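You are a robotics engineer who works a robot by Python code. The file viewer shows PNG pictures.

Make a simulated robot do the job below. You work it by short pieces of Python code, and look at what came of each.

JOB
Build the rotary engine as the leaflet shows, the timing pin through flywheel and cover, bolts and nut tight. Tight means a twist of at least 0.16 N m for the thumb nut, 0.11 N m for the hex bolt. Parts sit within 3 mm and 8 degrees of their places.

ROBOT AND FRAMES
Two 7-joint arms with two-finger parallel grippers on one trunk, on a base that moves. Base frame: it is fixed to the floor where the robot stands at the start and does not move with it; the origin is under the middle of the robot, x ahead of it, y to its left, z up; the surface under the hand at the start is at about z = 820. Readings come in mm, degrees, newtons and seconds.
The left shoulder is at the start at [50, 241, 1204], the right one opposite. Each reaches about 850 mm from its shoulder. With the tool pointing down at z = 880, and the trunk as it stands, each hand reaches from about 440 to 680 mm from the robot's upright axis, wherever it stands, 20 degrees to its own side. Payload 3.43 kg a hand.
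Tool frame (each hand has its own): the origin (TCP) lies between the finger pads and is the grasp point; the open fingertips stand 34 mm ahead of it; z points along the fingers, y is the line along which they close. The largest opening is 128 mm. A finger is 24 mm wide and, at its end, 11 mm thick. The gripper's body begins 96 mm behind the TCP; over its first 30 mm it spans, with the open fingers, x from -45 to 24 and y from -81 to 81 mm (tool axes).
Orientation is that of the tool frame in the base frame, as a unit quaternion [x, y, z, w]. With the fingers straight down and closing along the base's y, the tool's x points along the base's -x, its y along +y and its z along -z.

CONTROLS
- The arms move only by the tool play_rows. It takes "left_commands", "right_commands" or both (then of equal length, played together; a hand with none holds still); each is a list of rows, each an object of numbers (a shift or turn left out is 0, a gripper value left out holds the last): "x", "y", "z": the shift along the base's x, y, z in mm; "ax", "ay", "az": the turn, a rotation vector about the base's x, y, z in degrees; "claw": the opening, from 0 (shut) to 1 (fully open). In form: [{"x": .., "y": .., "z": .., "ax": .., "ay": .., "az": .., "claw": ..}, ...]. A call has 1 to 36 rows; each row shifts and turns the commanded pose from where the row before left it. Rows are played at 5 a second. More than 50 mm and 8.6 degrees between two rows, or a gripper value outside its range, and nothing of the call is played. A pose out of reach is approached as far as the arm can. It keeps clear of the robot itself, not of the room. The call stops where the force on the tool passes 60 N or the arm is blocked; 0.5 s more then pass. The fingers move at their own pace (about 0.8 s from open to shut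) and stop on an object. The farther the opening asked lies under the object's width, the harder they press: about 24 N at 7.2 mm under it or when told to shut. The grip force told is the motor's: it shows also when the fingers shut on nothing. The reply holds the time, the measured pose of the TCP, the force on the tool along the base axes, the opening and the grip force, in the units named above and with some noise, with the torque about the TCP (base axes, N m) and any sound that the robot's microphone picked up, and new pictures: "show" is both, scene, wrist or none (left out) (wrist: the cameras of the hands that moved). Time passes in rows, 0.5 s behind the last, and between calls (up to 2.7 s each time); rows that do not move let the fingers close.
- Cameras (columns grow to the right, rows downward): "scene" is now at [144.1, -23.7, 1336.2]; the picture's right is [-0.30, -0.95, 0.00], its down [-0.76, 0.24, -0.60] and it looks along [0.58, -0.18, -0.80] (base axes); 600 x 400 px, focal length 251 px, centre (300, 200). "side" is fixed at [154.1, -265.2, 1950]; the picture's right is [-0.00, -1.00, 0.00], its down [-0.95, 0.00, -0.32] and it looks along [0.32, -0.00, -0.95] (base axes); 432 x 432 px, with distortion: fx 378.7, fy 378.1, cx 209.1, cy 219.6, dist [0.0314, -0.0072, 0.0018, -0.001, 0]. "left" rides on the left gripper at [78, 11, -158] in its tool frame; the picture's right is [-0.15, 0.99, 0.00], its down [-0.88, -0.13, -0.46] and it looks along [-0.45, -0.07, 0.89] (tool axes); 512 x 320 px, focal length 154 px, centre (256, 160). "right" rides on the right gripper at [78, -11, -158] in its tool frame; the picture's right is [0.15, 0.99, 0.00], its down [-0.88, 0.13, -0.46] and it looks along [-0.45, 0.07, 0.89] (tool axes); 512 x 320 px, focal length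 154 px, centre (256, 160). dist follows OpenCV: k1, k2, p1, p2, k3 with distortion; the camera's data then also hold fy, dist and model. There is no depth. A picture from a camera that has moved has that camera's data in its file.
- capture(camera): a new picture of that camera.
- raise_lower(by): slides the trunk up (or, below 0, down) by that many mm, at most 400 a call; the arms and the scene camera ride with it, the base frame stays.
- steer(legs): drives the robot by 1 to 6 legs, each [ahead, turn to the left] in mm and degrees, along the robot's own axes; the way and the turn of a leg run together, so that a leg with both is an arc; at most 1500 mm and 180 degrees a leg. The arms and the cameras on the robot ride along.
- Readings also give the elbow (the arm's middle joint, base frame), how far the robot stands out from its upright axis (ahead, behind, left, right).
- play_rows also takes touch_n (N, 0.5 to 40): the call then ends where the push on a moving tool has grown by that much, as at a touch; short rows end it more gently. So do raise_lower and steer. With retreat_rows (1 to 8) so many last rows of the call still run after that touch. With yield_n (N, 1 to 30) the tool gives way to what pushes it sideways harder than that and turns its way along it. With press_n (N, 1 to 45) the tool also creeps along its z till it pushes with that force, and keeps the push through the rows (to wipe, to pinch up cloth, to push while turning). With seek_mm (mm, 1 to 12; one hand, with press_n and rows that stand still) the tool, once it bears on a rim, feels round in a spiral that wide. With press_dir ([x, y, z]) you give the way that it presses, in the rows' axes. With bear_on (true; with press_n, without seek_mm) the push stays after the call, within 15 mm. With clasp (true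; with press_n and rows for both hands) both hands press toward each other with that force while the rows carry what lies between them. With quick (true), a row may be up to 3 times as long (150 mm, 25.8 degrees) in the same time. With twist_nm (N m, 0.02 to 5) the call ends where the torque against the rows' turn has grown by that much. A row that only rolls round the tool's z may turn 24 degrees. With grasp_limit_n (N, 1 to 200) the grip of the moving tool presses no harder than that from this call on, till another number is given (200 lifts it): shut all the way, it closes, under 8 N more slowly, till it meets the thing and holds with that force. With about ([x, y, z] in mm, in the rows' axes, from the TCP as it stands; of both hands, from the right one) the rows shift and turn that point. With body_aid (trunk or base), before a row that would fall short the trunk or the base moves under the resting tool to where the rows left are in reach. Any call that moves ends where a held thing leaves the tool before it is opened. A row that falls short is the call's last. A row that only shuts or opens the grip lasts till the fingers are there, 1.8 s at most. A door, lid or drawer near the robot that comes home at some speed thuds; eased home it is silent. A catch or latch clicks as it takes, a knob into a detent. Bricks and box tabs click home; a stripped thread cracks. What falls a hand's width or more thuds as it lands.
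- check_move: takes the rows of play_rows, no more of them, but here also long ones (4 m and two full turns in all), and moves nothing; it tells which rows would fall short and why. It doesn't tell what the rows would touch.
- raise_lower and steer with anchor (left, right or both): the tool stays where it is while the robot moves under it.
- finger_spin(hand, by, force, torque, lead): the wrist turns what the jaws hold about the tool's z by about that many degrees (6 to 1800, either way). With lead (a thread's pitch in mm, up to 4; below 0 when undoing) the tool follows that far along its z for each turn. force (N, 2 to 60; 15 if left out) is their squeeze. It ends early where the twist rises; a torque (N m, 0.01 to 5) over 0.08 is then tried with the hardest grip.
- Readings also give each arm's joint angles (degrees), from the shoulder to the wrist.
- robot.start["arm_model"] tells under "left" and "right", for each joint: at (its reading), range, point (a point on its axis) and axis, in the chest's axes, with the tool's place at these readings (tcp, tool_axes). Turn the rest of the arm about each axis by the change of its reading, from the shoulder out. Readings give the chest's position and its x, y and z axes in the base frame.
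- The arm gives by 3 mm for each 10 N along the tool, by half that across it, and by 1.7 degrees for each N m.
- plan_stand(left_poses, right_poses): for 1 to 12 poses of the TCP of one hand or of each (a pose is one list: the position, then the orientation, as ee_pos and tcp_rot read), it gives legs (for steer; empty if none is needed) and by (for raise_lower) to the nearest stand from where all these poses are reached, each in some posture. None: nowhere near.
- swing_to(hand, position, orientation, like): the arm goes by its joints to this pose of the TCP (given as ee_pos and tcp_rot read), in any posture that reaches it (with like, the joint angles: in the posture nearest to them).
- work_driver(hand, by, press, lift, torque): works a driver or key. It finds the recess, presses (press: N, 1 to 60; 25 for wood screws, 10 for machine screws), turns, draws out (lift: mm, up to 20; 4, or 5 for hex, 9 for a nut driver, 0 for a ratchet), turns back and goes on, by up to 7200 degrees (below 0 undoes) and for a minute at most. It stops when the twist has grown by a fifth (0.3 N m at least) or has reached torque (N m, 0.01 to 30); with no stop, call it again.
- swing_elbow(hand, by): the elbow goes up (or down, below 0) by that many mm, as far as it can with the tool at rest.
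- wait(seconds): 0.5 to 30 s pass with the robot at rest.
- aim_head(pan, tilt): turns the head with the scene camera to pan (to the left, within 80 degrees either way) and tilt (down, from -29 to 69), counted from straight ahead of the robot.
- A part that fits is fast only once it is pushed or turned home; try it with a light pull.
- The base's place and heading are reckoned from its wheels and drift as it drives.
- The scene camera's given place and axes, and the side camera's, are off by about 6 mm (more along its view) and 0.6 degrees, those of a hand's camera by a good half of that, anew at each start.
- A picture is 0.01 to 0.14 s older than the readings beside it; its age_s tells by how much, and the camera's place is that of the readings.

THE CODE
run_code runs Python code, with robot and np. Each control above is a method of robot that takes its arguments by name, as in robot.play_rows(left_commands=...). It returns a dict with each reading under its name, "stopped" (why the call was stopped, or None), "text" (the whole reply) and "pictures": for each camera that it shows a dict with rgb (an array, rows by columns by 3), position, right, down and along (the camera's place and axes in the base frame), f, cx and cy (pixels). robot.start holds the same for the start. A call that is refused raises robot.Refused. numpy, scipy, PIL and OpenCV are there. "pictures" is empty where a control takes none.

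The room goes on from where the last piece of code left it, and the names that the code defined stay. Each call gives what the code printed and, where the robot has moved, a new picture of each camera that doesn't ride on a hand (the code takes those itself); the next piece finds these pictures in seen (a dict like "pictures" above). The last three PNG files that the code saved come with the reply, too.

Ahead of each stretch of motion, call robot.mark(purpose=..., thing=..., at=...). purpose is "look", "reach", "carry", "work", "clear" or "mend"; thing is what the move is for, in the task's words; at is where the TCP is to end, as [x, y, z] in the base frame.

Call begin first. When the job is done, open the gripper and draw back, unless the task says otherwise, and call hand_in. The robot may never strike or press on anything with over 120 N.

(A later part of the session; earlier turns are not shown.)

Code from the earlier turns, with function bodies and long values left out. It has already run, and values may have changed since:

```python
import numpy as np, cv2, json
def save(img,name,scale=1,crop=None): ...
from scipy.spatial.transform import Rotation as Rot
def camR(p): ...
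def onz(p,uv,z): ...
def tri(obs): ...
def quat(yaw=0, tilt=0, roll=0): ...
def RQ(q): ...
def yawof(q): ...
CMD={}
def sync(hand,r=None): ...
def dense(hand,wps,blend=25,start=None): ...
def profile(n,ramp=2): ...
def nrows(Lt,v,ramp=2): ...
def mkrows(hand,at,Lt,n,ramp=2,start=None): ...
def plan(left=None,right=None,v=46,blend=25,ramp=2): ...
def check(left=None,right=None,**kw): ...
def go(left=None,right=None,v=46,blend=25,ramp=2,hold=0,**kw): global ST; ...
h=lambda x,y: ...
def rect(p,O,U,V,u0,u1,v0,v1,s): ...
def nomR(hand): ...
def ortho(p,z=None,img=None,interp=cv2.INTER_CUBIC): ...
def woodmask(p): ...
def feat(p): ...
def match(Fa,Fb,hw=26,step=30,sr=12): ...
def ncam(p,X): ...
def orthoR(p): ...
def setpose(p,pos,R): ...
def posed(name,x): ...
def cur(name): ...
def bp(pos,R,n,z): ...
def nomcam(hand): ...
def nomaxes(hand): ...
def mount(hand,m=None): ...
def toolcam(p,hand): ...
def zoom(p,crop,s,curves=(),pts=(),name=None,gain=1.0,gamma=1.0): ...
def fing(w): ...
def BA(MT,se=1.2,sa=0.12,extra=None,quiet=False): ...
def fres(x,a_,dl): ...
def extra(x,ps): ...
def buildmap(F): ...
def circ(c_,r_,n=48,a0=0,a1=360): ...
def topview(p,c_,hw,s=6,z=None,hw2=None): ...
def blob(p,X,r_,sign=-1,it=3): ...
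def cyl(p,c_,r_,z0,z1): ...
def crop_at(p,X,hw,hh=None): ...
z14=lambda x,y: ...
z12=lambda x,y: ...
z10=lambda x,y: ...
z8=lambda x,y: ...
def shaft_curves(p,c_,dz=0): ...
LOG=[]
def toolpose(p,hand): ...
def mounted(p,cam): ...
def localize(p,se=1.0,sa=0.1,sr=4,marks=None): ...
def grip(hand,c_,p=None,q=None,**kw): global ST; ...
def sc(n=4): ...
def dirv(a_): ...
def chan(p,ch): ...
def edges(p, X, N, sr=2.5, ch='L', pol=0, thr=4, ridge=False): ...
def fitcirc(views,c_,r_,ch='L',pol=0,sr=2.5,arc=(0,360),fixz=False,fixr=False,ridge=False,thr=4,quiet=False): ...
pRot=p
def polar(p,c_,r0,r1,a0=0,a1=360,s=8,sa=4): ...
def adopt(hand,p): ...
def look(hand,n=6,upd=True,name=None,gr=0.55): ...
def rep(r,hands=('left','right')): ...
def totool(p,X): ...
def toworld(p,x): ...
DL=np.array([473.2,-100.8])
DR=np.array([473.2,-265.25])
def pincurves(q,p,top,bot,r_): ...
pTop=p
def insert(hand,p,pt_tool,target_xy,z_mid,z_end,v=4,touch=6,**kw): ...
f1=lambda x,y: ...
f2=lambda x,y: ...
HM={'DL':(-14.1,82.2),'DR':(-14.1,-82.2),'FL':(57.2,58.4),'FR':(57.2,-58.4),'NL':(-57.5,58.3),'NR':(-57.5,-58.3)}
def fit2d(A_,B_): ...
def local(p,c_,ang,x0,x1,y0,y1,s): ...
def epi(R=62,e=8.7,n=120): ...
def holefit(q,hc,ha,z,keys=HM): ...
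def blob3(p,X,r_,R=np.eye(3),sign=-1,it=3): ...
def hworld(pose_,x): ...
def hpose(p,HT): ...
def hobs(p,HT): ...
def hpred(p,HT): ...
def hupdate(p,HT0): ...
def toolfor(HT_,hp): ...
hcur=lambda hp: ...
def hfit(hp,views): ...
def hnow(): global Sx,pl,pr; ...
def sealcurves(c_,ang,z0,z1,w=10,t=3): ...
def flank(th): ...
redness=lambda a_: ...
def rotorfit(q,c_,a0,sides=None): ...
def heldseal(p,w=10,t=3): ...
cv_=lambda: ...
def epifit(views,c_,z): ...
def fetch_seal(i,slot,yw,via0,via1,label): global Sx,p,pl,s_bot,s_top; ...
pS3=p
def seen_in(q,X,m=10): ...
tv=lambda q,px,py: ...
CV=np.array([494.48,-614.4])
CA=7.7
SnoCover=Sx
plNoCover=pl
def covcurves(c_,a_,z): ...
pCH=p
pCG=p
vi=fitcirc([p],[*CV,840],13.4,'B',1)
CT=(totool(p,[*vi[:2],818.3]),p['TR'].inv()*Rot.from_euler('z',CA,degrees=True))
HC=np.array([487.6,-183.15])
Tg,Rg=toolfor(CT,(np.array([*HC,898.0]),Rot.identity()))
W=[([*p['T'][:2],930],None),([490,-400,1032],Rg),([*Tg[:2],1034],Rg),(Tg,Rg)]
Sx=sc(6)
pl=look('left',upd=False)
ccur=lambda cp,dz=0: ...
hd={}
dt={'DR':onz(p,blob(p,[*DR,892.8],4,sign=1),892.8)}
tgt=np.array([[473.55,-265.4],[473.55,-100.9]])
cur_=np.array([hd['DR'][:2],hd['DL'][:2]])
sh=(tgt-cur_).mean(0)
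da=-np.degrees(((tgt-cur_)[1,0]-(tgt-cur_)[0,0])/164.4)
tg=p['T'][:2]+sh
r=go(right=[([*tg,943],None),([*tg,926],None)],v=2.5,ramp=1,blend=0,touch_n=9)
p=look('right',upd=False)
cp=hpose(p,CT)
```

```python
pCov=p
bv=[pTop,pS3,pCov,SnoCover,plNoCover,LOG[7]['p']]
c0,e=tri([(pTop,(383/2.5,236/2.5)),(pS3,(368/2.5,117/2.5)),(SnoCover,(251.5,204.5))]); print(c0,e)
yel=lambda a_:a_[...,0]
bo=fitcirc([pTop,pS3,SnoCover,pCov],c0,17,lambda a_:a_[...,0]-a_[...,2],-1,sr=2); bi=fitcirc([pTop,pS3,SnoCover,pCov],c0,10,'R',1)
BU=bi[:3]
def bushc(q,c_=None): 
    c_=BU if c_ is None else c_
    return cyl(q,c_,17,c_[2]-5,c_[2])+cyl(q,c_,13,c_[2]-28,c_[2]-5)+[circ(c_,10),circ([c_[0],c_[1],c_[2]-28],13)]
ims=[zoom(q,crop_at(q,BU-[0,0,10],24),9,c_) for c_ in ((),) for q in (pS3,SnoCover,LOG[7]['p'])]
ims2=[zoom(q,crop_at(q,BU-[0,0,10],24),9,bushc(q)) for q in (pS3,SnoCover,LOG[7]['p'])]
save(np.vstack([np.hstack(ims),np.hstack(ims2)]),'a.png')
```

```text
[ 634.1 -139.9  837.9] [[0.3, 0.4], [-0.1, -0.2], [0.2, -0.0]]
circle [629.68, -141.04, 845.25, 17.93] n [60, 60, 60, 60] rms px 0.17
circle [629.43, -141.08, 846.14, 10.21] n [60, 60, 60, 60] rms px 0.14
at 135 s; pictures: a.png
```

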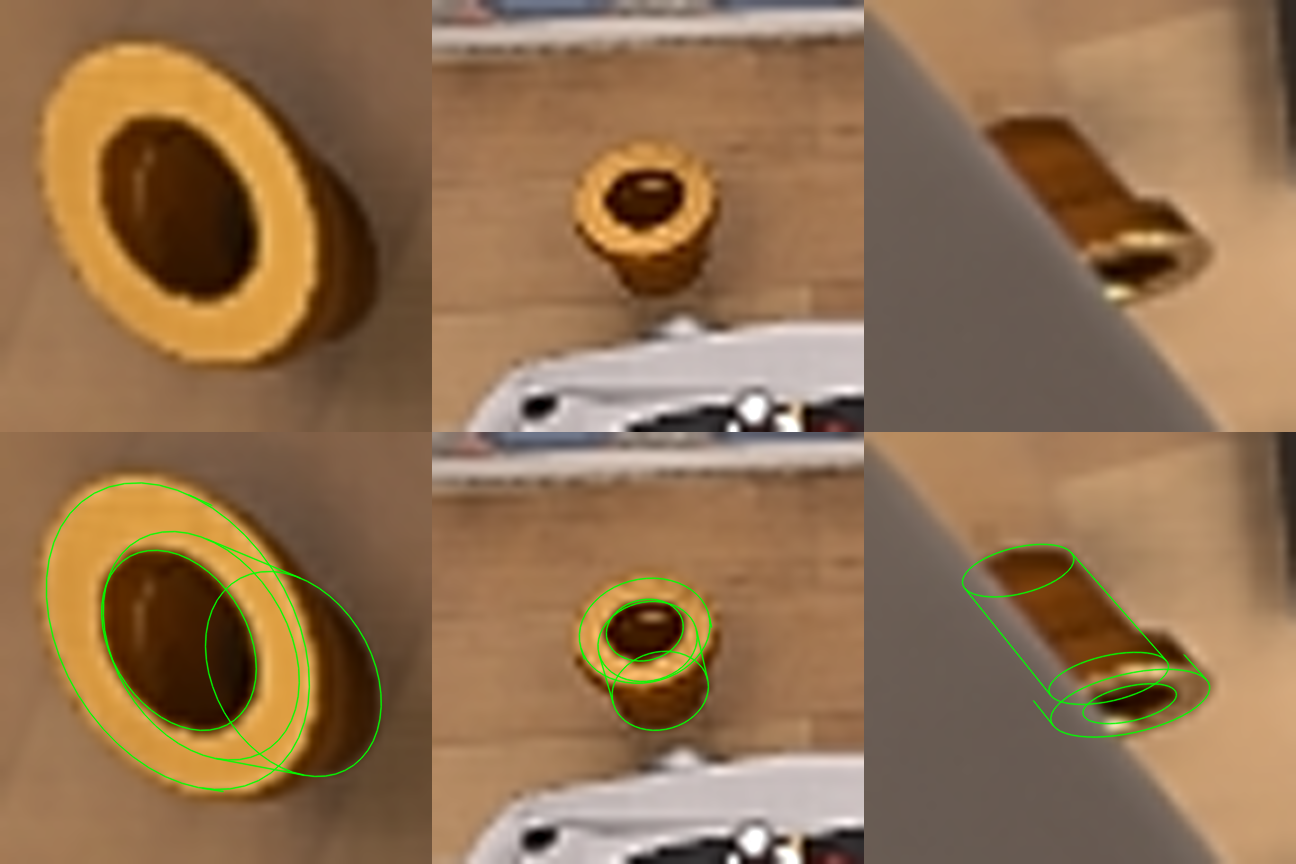

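```python
CMD['right']['p']=p['T'].copy(); CMD['right']['R']=Rot.from_rotvec(0.5*(p['TR']*Rot.from_quat(quat(90)).inv()).as_rotvec())*Rot.from_quat(quat(90))
robot.mark(purpose='clear',thing='cover',at=[495,-140,965])
r=grip('right',0.43)
BUc=np.array([629.5,-141.1])
robot.mark(purpose='reach',thing='bush',at=[*BUc,875])
W=[([487.4,-181,950],quat(90)),([490,-138,965],None),([*BUc,950],None),([*BUc,876],None,0.41)]
r=go(right=W,v=36,blend=16,ramp=3,hold=1)
p=look('right'); Sx=sc(8); SCov=Sx
bi=fitcirc([p],[*BUc,846],10.2,'R',1); a1=zoom(p,(226,120,286,180),10,[circ([*BUc,846],18),circ([*BUc,846],10.2)])
g=(bi[:2]+BUc)/2
assert np.abs(p['T'][:2]-g).max()<3.5
r=grip('right',0,[*g,875.2],quat(90))
p=look('right'); bi=fitcirc([p],[*BUc,846],10.2,'R',1)
b_top=totool(p,[*bi[:2],846]); b_bot=totool(p,[*bi[:2],818.3]); print(b_top,b_bot)
a2=zoom(p,(226,120,286,180),10,[circ(bi[:3],18),circ(bi[:3],10.2)])
save(np.hstack([a1,a2]),'a.png')
pl=look('left',upd=False)
vo=fitcirc([SCov,pl],[487.6,-183,905.7],13.4,'L',1,arc=[(100,260),(20,250)]); 
print('tip',tri([(q,blob(q,[487.5,-183,970.5],3,sign=1)) for q in(SCov,pl)]))
save(np.hstack([topview(q,(487.5,-183,905.7),30,10) for q in(SCov,pl)]),'b.png')
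```

```text
t 135.8 stopped: None
  right [485.6, -183.0, 931.3] yaw 90.0 lean [ 0.  -0.3] F [0.2, 0.5, -0.1] T [0.01, 0.01, -0.02] w 55.5 g 0.0 q [85, 21, -92, 111, 85, -89, 13]
t 138.4 stopped: None
  right [628.8, -140.6, 875.5] yaw 90.2 lean [-0.1 -0.2] F [-0.5, -1.0, 0.6] T [-0.01, 0.01, 0.0] w 52.9 g 0.0 q [80, 10, -92, 72, 82, -83, -16]
look right TCP [629.02, -140.34, 875.6] yaw 90.09 lean [-0.06, -0.27] | vs cmd [-0.48, 0.76, -0.4] e [0.1, 0.3, 0.8] sd [0.35, 0.36, 0.24] 45
circle [629.35, -140.96, 846.0, 10.28] n [60] rms px 0.11
t 139.7 stopped: None
  right [628.1, -141.8, 875.1] yaw 90.1 lean [-0.1  0.2] F [0.1, 1.1, -0.3] T [0.0, 0.02, -0.02] w 35.1 g 23.3 q [80, 11, -92, 72, 81, -83, -16]
look right TCP [629.83, -141.52, 875.35] yaw 90.10 lean [-0.03, 0.08] | vs cmd [0.4, -0.49, 0.15] e [0.4, 0.9, -0.1] sd [0.35, 0.35, 0.26] 41
circle [629.83, -141.29, 846.0, 10.29] n [60] rms px 0.11
[-0.2 -0.  29.3] [-0.1 -0.  57. ]
look left TCP [520.31, 59.99, 959.46] yaw -0.02 lean [0.26, -0.12] | vs cmd [-0.26, -0.52, 0.12] e [-0.0, 0.9, -0.3] sd [0.1, 0.09, 0.05] 353
circle [486.86, -182.78, 906.65, 13.51] n [60, 57] rms px 0.16
tip (array([ 487. , -183. ,  970.3]), [[-0.0, 0.5], [-0.1, 0.8]])
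at 140 s; pictures: scene, side, a.png, b.png
```

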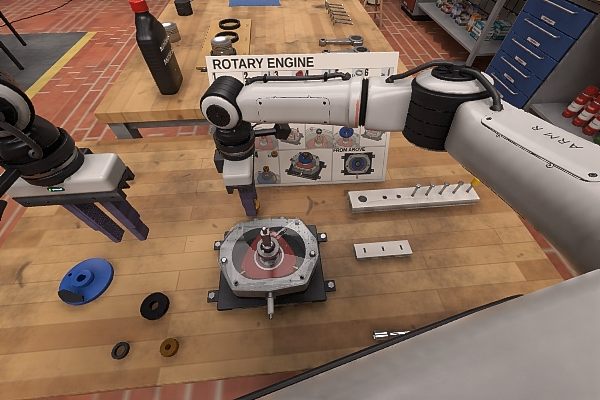

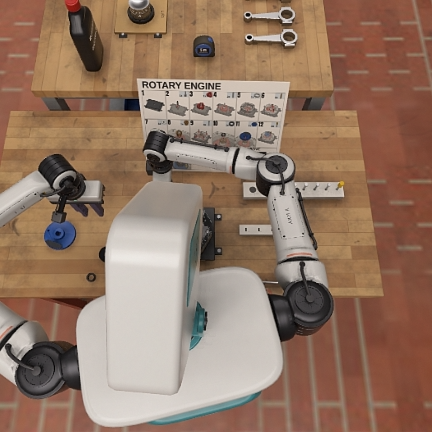

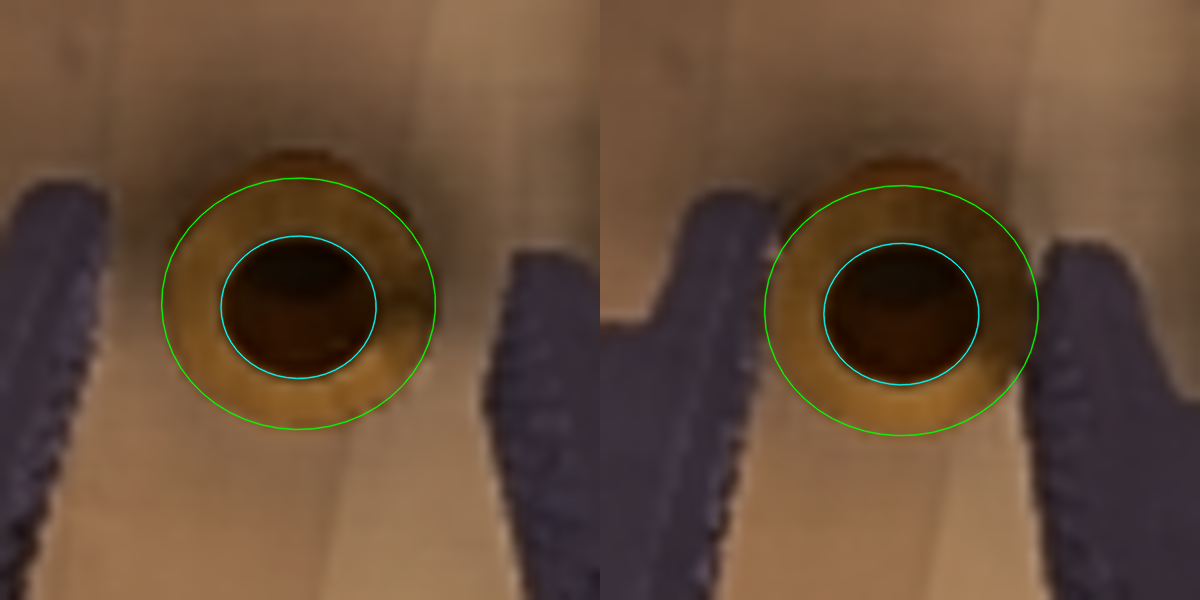

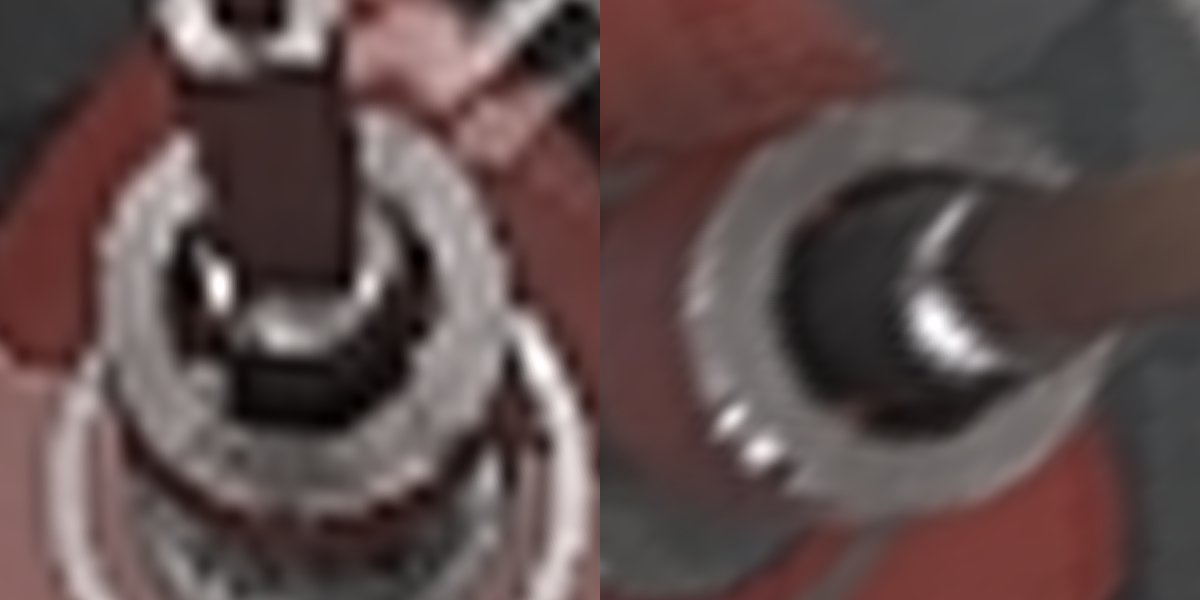

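```python
AX=np.array([487.3,-183.0])
robot.mark(purpose='carry',thing='bush',at=[*AX,942])
W=[([*p['T'][:2],930],None),([570,-158,1040],quat(90)),([*AX,1042],None),([*AX,1016],None)]
r=go(right=W,v=36,blend=14,ramp=3,hold=2)
p=look('right'); pl=look('left',upd=False); Sx=sc(4)
print('bottom',toworld(p,b_bot).round(2).tolist())
bc=lambda q:pincurves(q,p,b_top,b_bot,13)+[circ(toworld(p,b_top),18),circ(toworld(p,b_top),10.2),circ([*AX,970.5],4),circ([*AX,956],8)]
save(np.hstack([zoom(p,(231,120,281,180),12,bc(p)),zoom(pl,crop_at(pl,[*AX,965],35,30),12,bc(pl))]),'a.png')
```

```text
t 142.6 stopped: None
  right [486.2, -183.8, 1014.7] yaw 90.1 lean [-0.2  0.2] F [0.0, -0.4, -0.5] T [-0.02, 0.02, -0.01] w 35.1 g 23.5 q [91, 21, -83, 112, 94, -97, 14]
look right TCP [486.23, -183.19, 1015.93] yaw 90.06 lean [-0.06, 0.08] | vs cmd [-1.07, -0.19, -0.07] e [0.2, 0.0, 0.3] sd [0.22, 0.24, 0.11] 231
look left TCP [520.35, 60.07, 959.52] yaw -0.02 lean [0.27, -0.13] | vs cmd [-0.22, -0.44, 0.18] e [0.0, 0.9, -0.4] sd [0.1, 0.09, 0.06] 361
bottom [486.21, -182.97, 958.88]
at 143 s; pictures: scene, side, a.png
```

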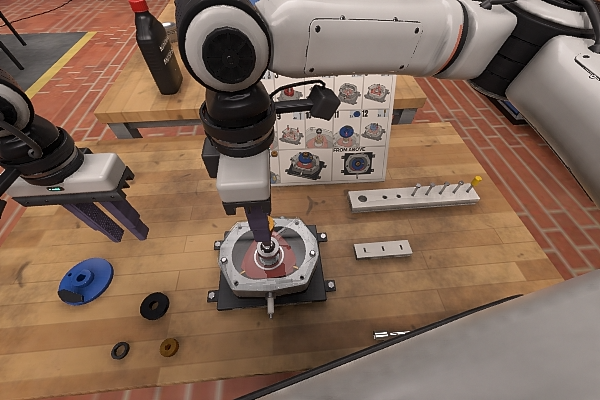

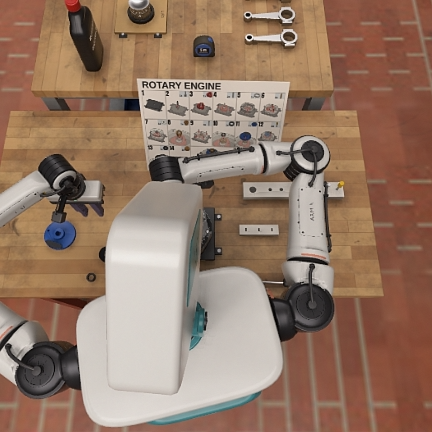

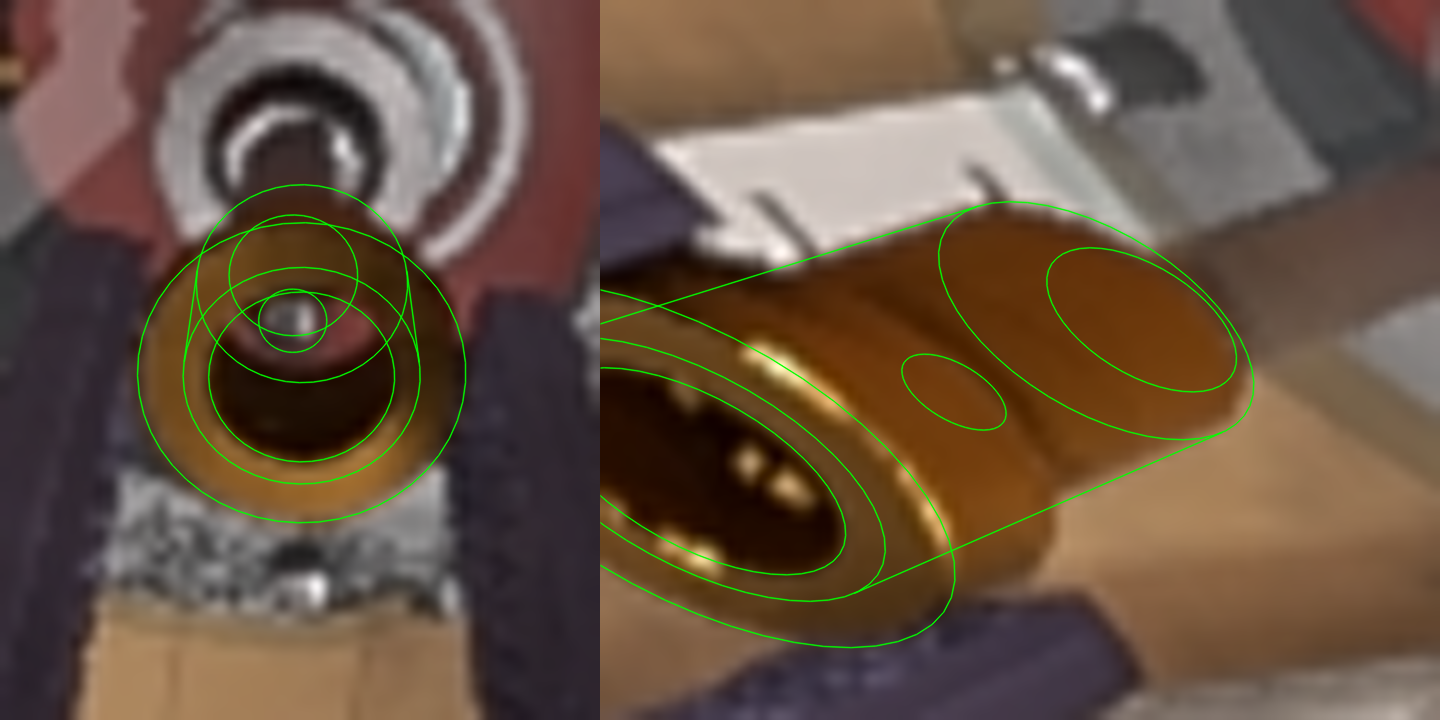

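```python
r=insert('right',p,b_bot,AX,1012,976,v=5,touch=6)
p=look('right',upd=not r['stopped']); print('bottom',toworld(p,b_bot).round(2).tolist())
if not r['stopped']:
    r=insert('right',p,b_bot,[487.35,-183.0],973.5,936,v=3.5,touch=9)
    p=look('right',upd=False); print('bottom',toworld(p,b_bot).round(2).tolist(),'top',toworld(p,b_top).round(2).tolist())
pl=look('left',upd=False)
save(np.hstack([zoom(p,(231,120,281,180),12,bc(p)),zoom(pl,crop_at(pl,[*AX,910],35,30),12,bc(pl)[4:6])]),'a.png')
```

```text
shift [1.09, -0.03]
t 145.0 stopped: None
  right [488.1, -183.7, 975.6] yaw 90.0 lean [-0.1  0.2] F [0.3, -0.3, -0.3] T [-0.03, 0.02, 0.04] w 35.1 g 23.9 q [87, 21, -86, 112, 89, -94, 13]
look right TCP [487.81, -183.8, 975.61] yaw 90.05 lean [-0.05, 0.07] | vs cmd [0.48, -0.58, -0.39] e [0.4, 0.5, -0.1] sd [0.19, 0.23, 0.11] 203
bottom [487.79, -183.58, 918.56]
shift [-0.44, 0.58]
t 148.2 stopped: stopped in row 13 (right hand): the force on the tool changed by as much as was asked; the commanded pose now lies on the row's line, as far along as the tool got
  right [488.0, -183.7, 943.5] yaw 90.1 lean [-0.1  0.2] F [-0.6, -0.3, 0.0] T [0.02, 0.0, -0.01] w 34.9 g 23.8 q [84, 21, -89, 112, 84, -91, 13]
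look right TCP [487.7, -183.0, 943.41] yaw 90.08 lean [-0.06, 0.11] | vs cmd [-0.3, 0.7, -0.09] e [-0.6, 0.3, 0.7] sd [0.2, 0.22, 0.11] 174
bottom [487.68, -182.74, 886.36] top [487.69, -182.76, 914.06]
look left TCP [520.2, 59.97, 959.56] yaw -0.02 lean [0.25, -0.12] | vs cmd [-0.37, -0.54, 0.21] e [0.0, 0.9, -0.3] sd [0.11, 0.09, 0.06] 353
at 148 s; pictures: scene, side, a.png
```

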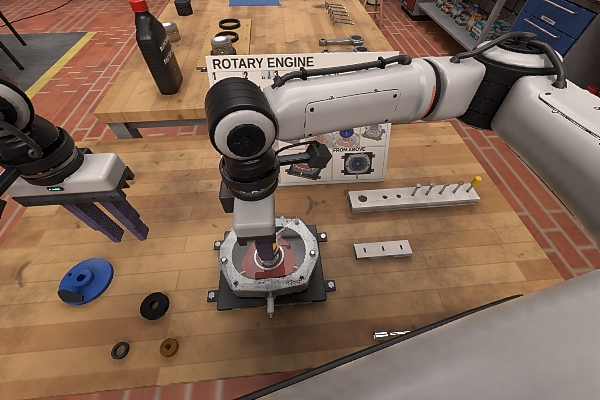

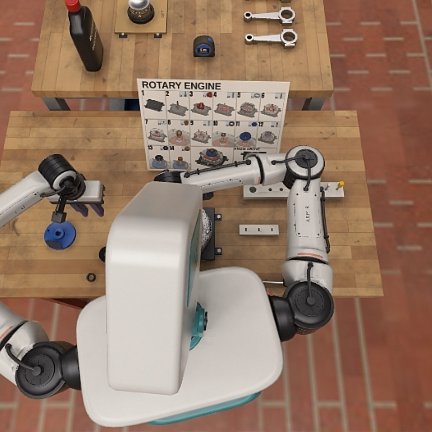

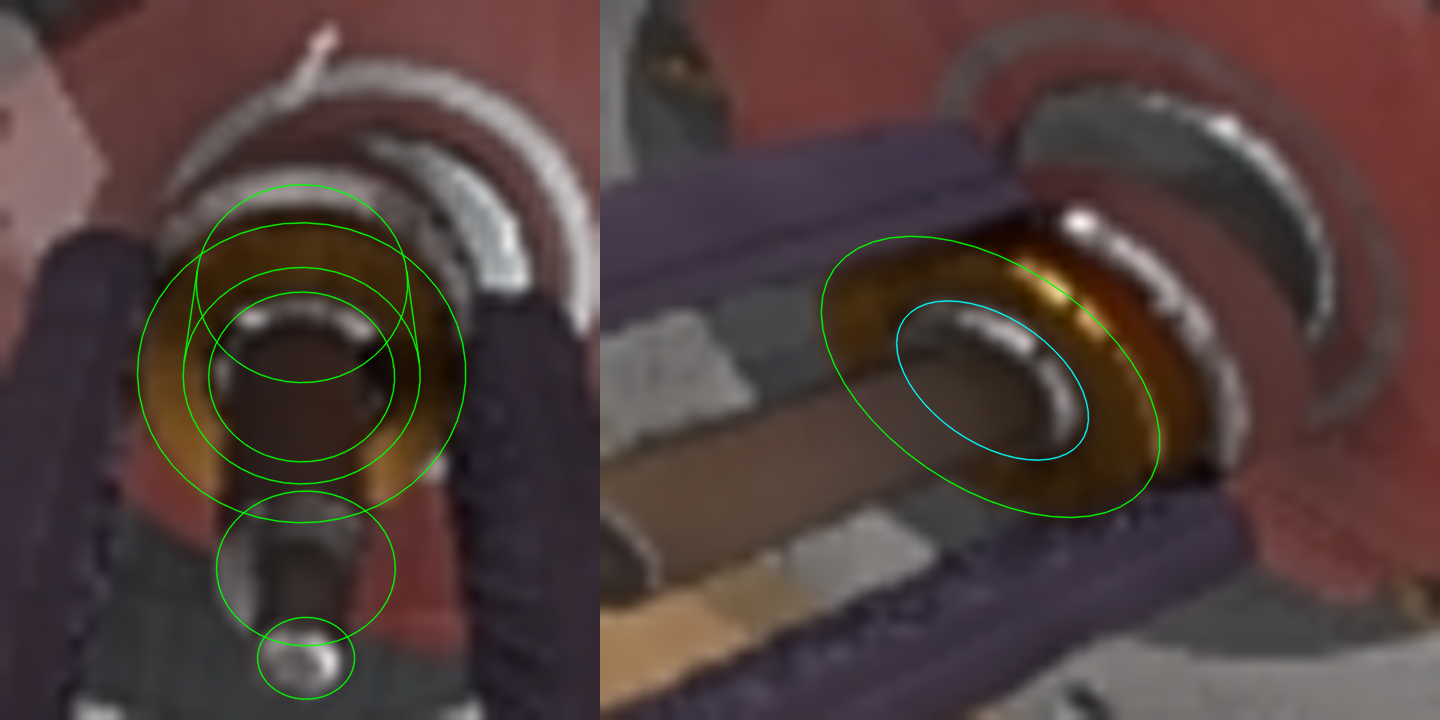

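```python
pBu=p
pA=LOG[7]['p']; pB=pCG; pC=pCH
h=lambda x,y:(x/2.5,y/2.5)
BT=[]
for a_,b_ in [((1011,389),(365,457)),((999,334),(363,403)),((982,269),(360,341)),((963,196),(357,263))]:
    X,e=tri([(pRot,h(*a_)),(pCH,h(*b_))]); print(X,e); BT.append(X)
print('pin',tri([(pRot,h(966,96)),(pCH,h(328,166))]))
def hexa(c_,af,ang): 
    t=np.radians(ang+30+60*np.arange(7)); return np.array(c_)+np.stack([np.cos(t),np.sin(t),0*t],1)*af/np.sqrt(3)
zoom(pA,(365,0,460,200),7,name='a.png')
zoom(pB,(105,50,190,215),8,name='b.png')
ims=[np.hstack([topview(q,X,14,11) for q in(pRot,pA,pCH,pB)]) for X in BT]
save(np.vstack(ims),'c.png')
```

```text
[ 627.4 -534.7  879.5] [[0.1, 0.1], [0.1, -0.1]]
[ 626.9 -569.8  880.2] [[0.1, 0.1], [0.0, -0.1]]
[ 626.9 -604.6  880.2] [[0.4, 0.7], [0.3, -0.7]]
[ 627.1 -639.6  880.2] [[0.1, 0.1], [0.0, -0.1]]
pin (array([ 627.1, -675.4,  893.3]), [[0.1, 0.4], [0.0, -0.4]])
at 148 s; pictures: a.png, b.png, c.png
```

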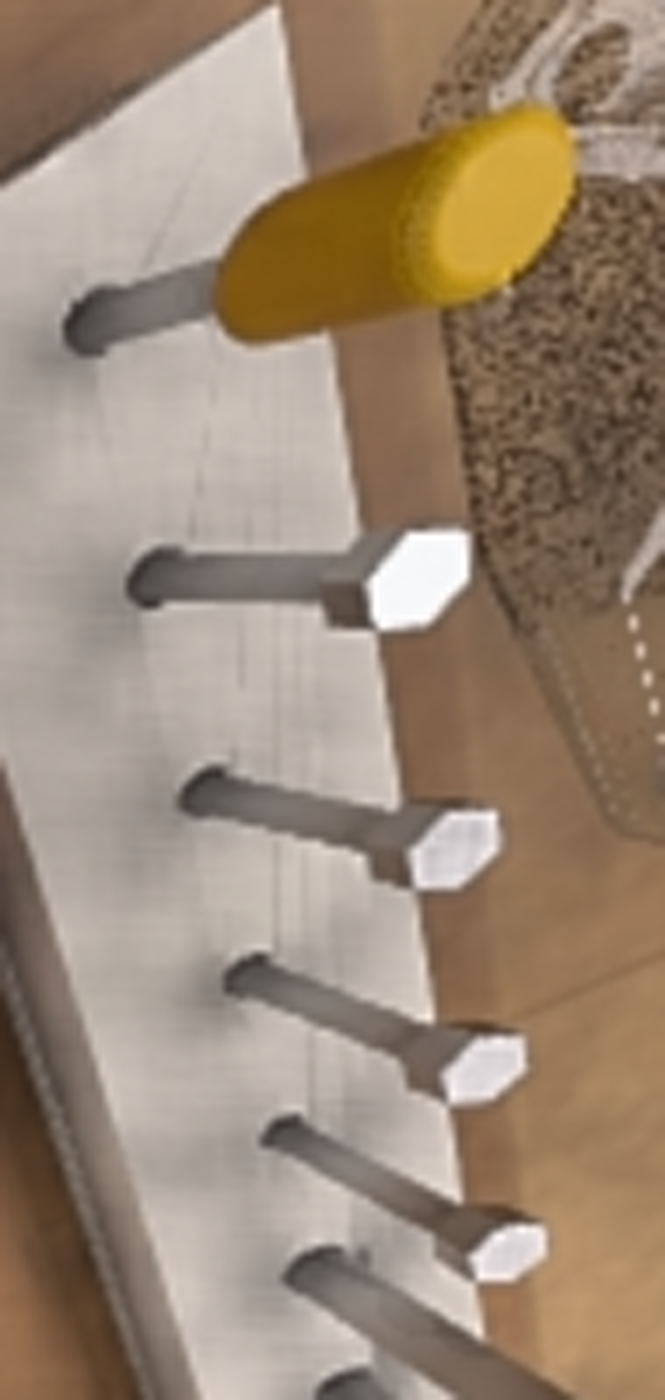

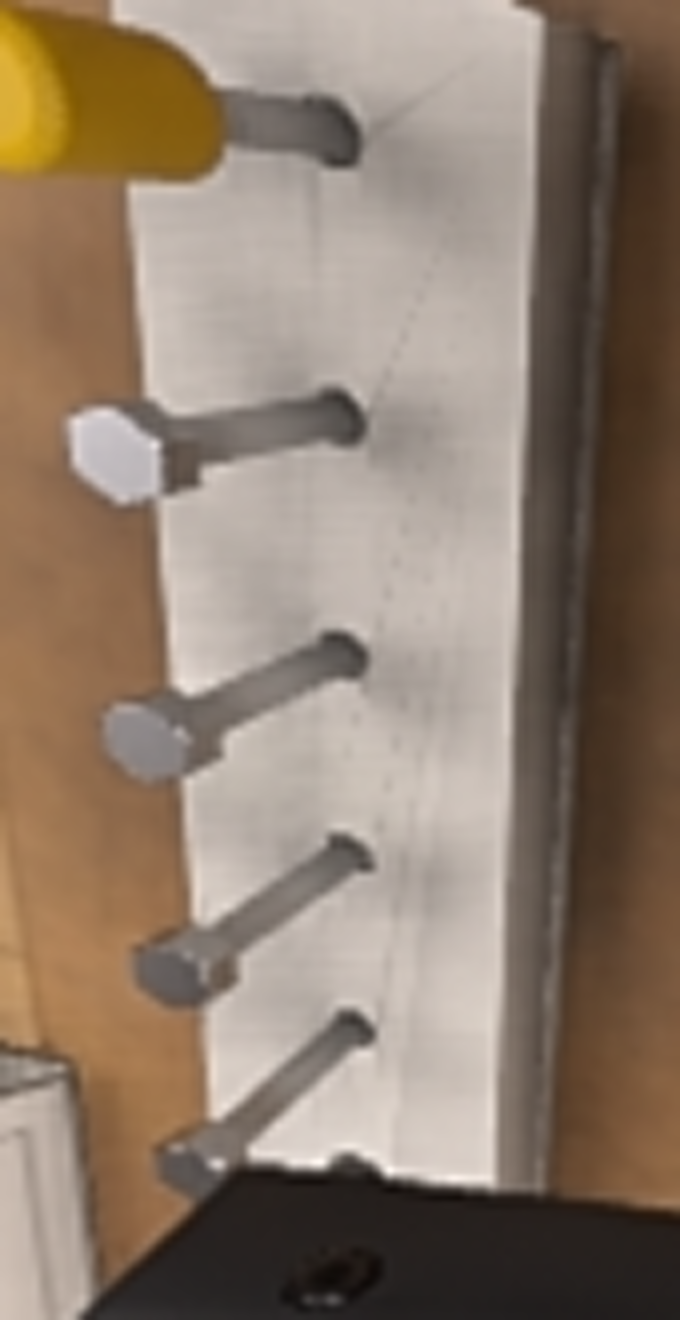

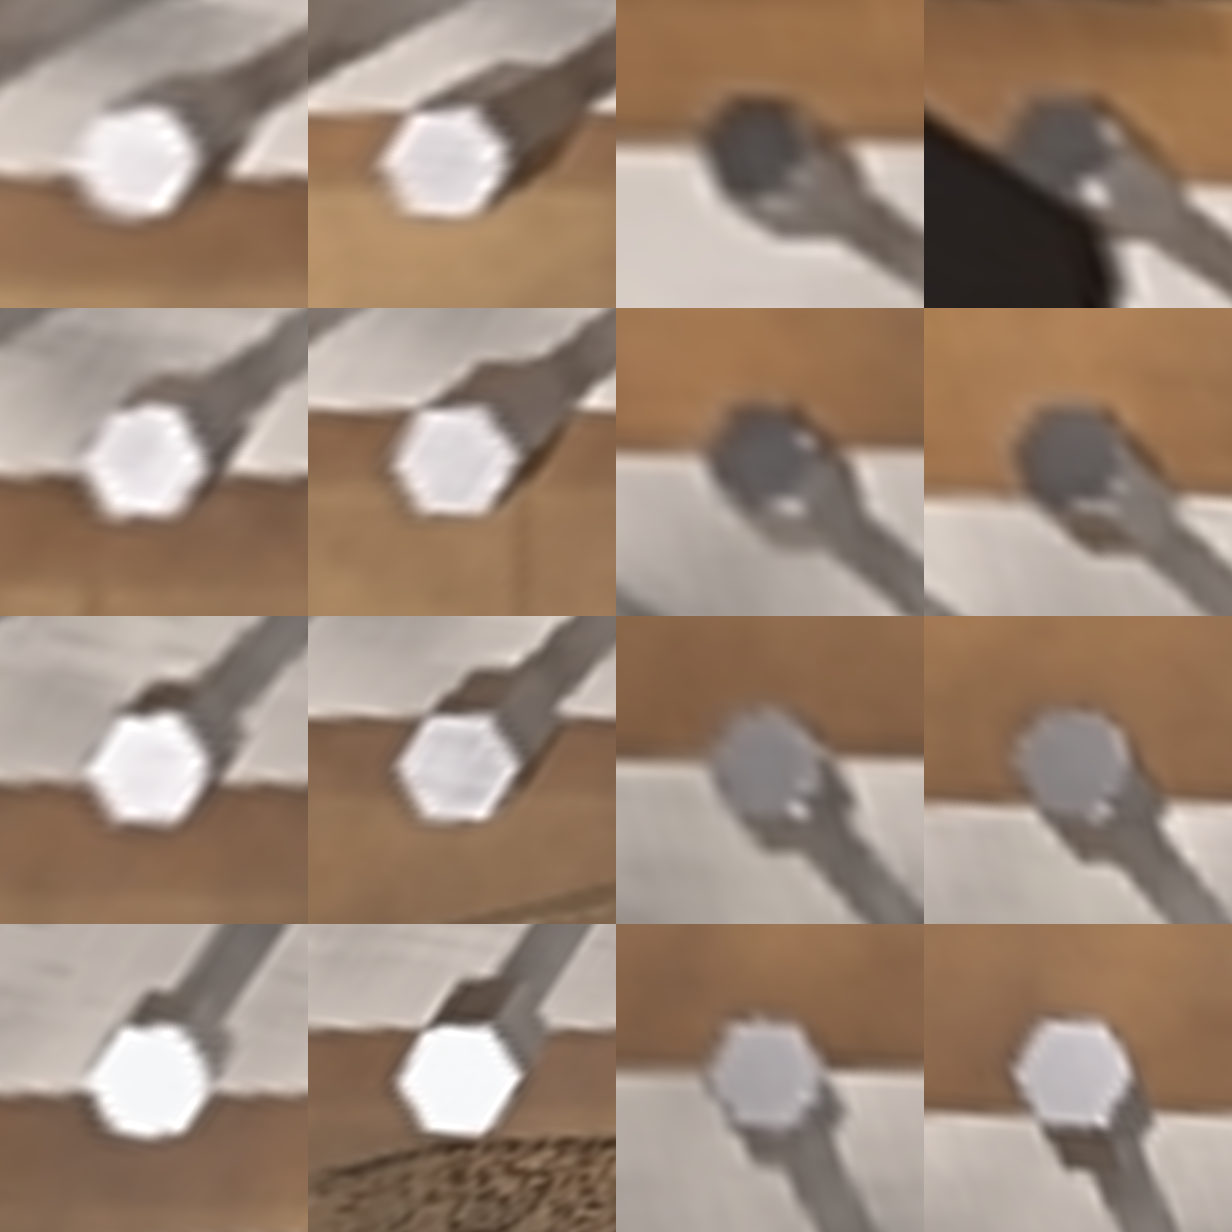

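```python
CMD['right']['p']=p['T'].copy(); CMD['right']['R']=Rot.from_rotvec(0.5*(p['TR']*Rot.from_quat(quat(90)).inv()).as_rotvec())*Rot.from_quat(quat(90))
robot.mark(purpose='clear',thing='bush',at=[490,-240,975])
r=grip('right',0.38)
BO=[np.array([627.1,-534.1]),np.array([627.2,-569.2]),np.array([627.2,-604.1]),np.array([627.1,-639.1])]
robot.mark(purpose='reach',thing='first hex bolt',at=[*BO[0],909])
CMD['left']['p']=pl['T'].copy()
W=[([487.6,-186,962],quat(90)),([495,-245,975],None,0.38),([*BO[0],955],None,0.2),([*BO[0],910],None,0.2)]
r=go(right=W,left=[([515,110,955],None)],v=42,blend=18,ramp=3,hold=1)
p=look('right',name='r.png'); pl=look('left'); Sx=sc(8)
bi=fitcirc([Sx,pl],[487.5,-183,913.5],18,lambda a_:a_[...,0]-a_[...,2],-1,arc=[(60,300),(0,220)])
zoom(p,(236,75,286,175),12,[hexa([*b_,880.3],10,0) for b_ in BO[:2]]+[circ([*b_,842.3],3.6) for b_ in BO[:2]],name='a.png')
save(np.hstack([zoom(q,crop_at(q,[*AX,910],25),13,[circ([487.5,-183,913.3],18)]) for q in (Sx,pl)]),'b.png')
```

```text
t 148.9 stopped: None
  right [488.0, -183.7, 943.5] yaw 90.1 lean [-0.1  0.2] F [0.0, 0.3, 0.3] T [0.02, -0.01, 0.0] w 48.9 g 0.0 q [84, 21, -89, 112, 84, -91, 13]
t 152.5 stopped: None
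  left [512.8, 107.6, 955.4] yaw 0.0 lean [ 0.2 -0.1] F [0.5, -0.3, 0.0] T [0.04, 0.03, 0.0] w 32.9 g 0.1 q [91, 52, -94, 105, -90, 87, -140]
  right [625.5, -533.9, 910.2] yaw 89.8 lean [-0.2 -0.1] F [-0.4, 0.4, 0.6] T [-0.01, -0.02, 0.0] w 25.9 g 0.2 q [80, 74, -89, 103, 86, -83, -48]
look right TCP [626.86, -534.54, 910.34] yaw 89.72 lean [-0.03, -0.21] | vs cmd [-0.24, -0.44, 0.34] e [-1.3, -0.4, 0.1] sd [0.24, 0.21, 0.11] 135
look left TCP [514.76, 110.1, 955.65] yaw -0.01 lean [0.26, -0.12] | vs cmd [-0.24, 0.1, 0.65] e [-1.5, 1.9, 0.7] sd [0.12, 0.09, 0.06] 343
circle [487.75, -182.77, 912.61, 17.69] n [60, 47] rms px 0.25
at 153 s; pictures: scene, side, r.png, a.png, b.png
```

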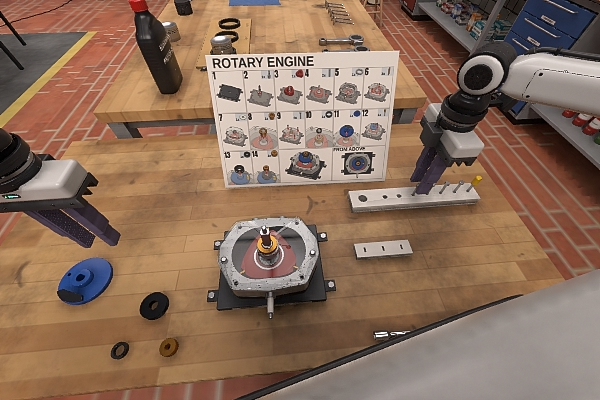

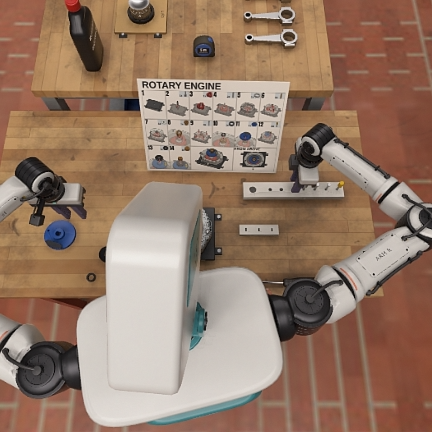

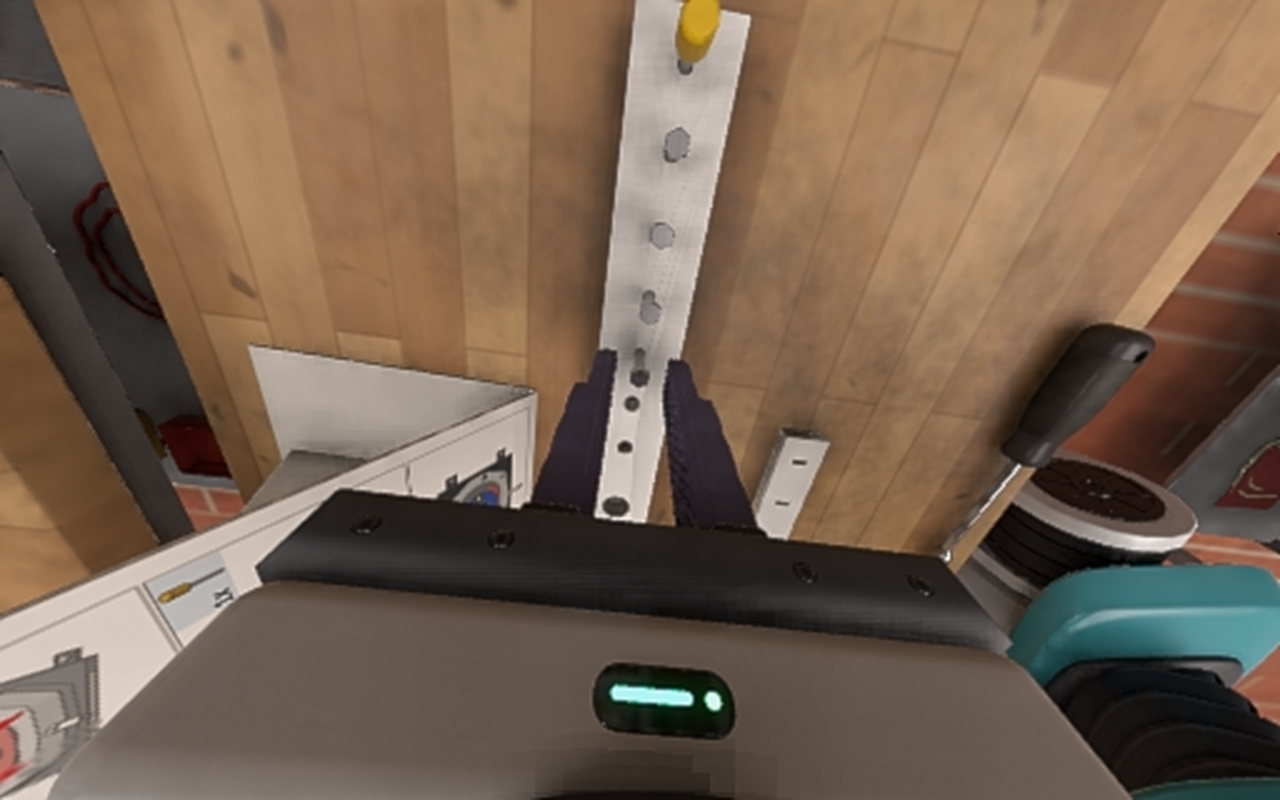

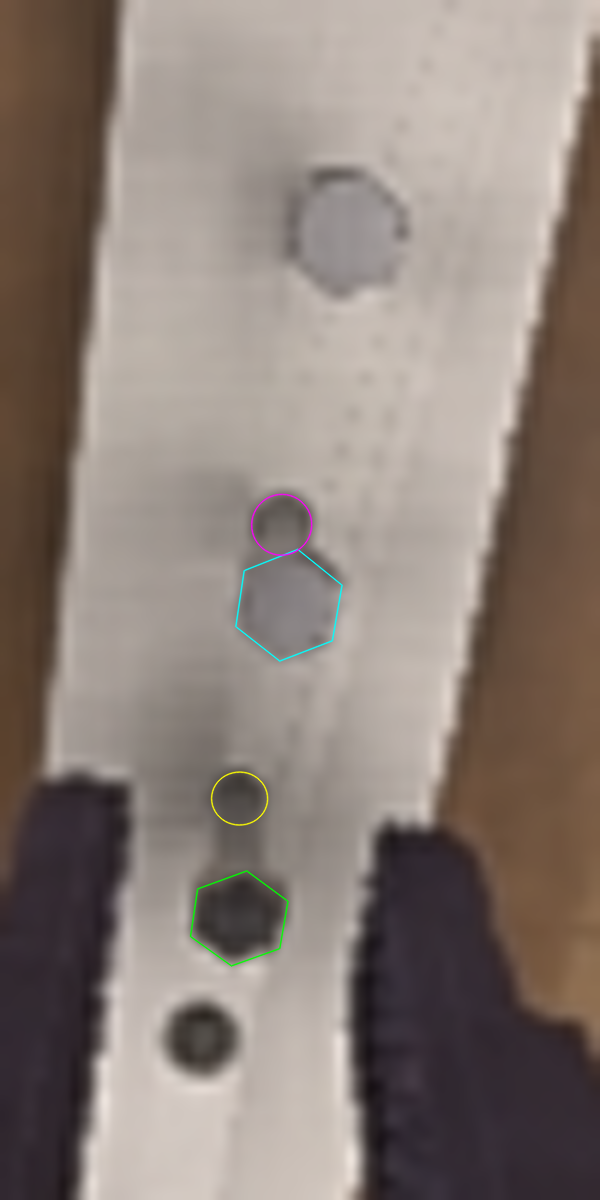

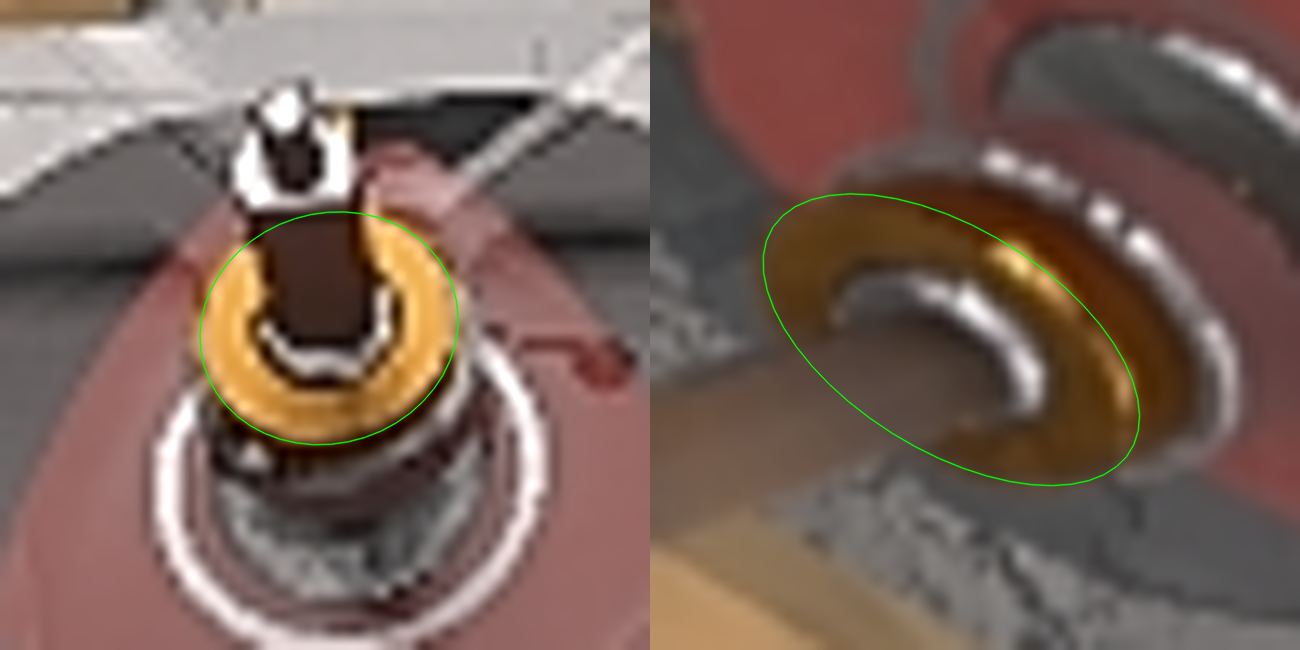

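```python
BH={'FL':np.array([544.7,-124.9]),'NR':np.array([430.2,-241.3]),'FR':np.array([544.5,-241.5]),'NL':np.array([430.3,-124.7])}
def carry_bolt(i,key,via,label):
    global p,pl,Sx,t_top,t_bot
    p=look('right'); t_top=totool(p,[*BO[i],880.3]); t_bot=totool(p,[*BO[i],820.5]); print(t_top,t_bot); t_top[1]=t_bot[1]=0
    robot.mark(purpose='carry',thing=label,at=[*BH[key],940])
    W=[([*p['T'][:2],950],None),([*p['T'][:2],1000],quat(90))]+via+[([*BH[key],1005],None),([*BH[key],988],None)]
    r=go(right=W,v=36,blend=16,ramp=3,hold=2)
    p=look('right',name='r.png'); Sx=sc(6); pl=look('left',upd=False)
    print('tip',toworld(p,t_bot).round(2).tolist())
    cv_=lambda q:pincurves(q,p,t_top,t_bot,3)+[circ([*BH[key],893.7],3.6),circ([*BH[key],883.8],3.4)]
    save(np.vstack([np.hstack([zoom(q,crop_at(q,[*BH[key],903],18,20),13,cv_(q) if k else (),gamma=0.8) for q in (p,pl,Sx)]) for k in(0,1)]),'a.png')
r=grip('right',0)
assert 8<r['right_grip_width']<11
carry_bolt(0,'FL',[([585,-260,1005],None)],'first hex bolt')
```

```text
t 153.3 stopped: None
  right [625.5, -534.0, 910.2] yaw 89.8 lean [-0.2 -0.1] F [-0.2, 0.0, -0.2] T [-0.02, -0.02, 0.0] w 8.9 g 23.7 q [80, 74, -89, 103, 86, -83, -48]
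look right TCP [626.98, -534.55, 910.25] yaw 89.72 lean [-0.1, -0.22] | vs cmd [0.13, -0.01, -0.09] e [-1.0, -0.3, 0.0] sd [0.24, 0.22, 0.11] 143
[-0.6 -0.2 29.9] [-0.8 -0.3 89.7]
t 157.4 stopped: None
  right [543.3, -125.2, 987.4] yaw 90.4 lean [0.1 0.1] F [-0.1, -0.3, -1.1] T [0.0, 0.0, -0.02] w 8.9 g 23.9 q [88, 11, -86, 91, 88, -94, 2]
look right TCP [544.47, -124.23, 987.47] yaw 90.28 lean [0.1, 0.07] | vs cmd [-0.23, 0.67, -0.53] e [0.8, 0.0, -0.3] sd [0.19, 0.25, 0.12] 198
look left TCP [514.9, 109.79, 955.4] yaw -0.03 lean [0.26, -0.12] | vs cmd [0.14, -0.31, -0.26] e [-1.6, 1.9, 0.7] sd [0.12, 0.11, 0.06] 327
tip [544.61, -123.33, 897.73]
at 157 s; pictures: scene, side, r.png, a.png
```

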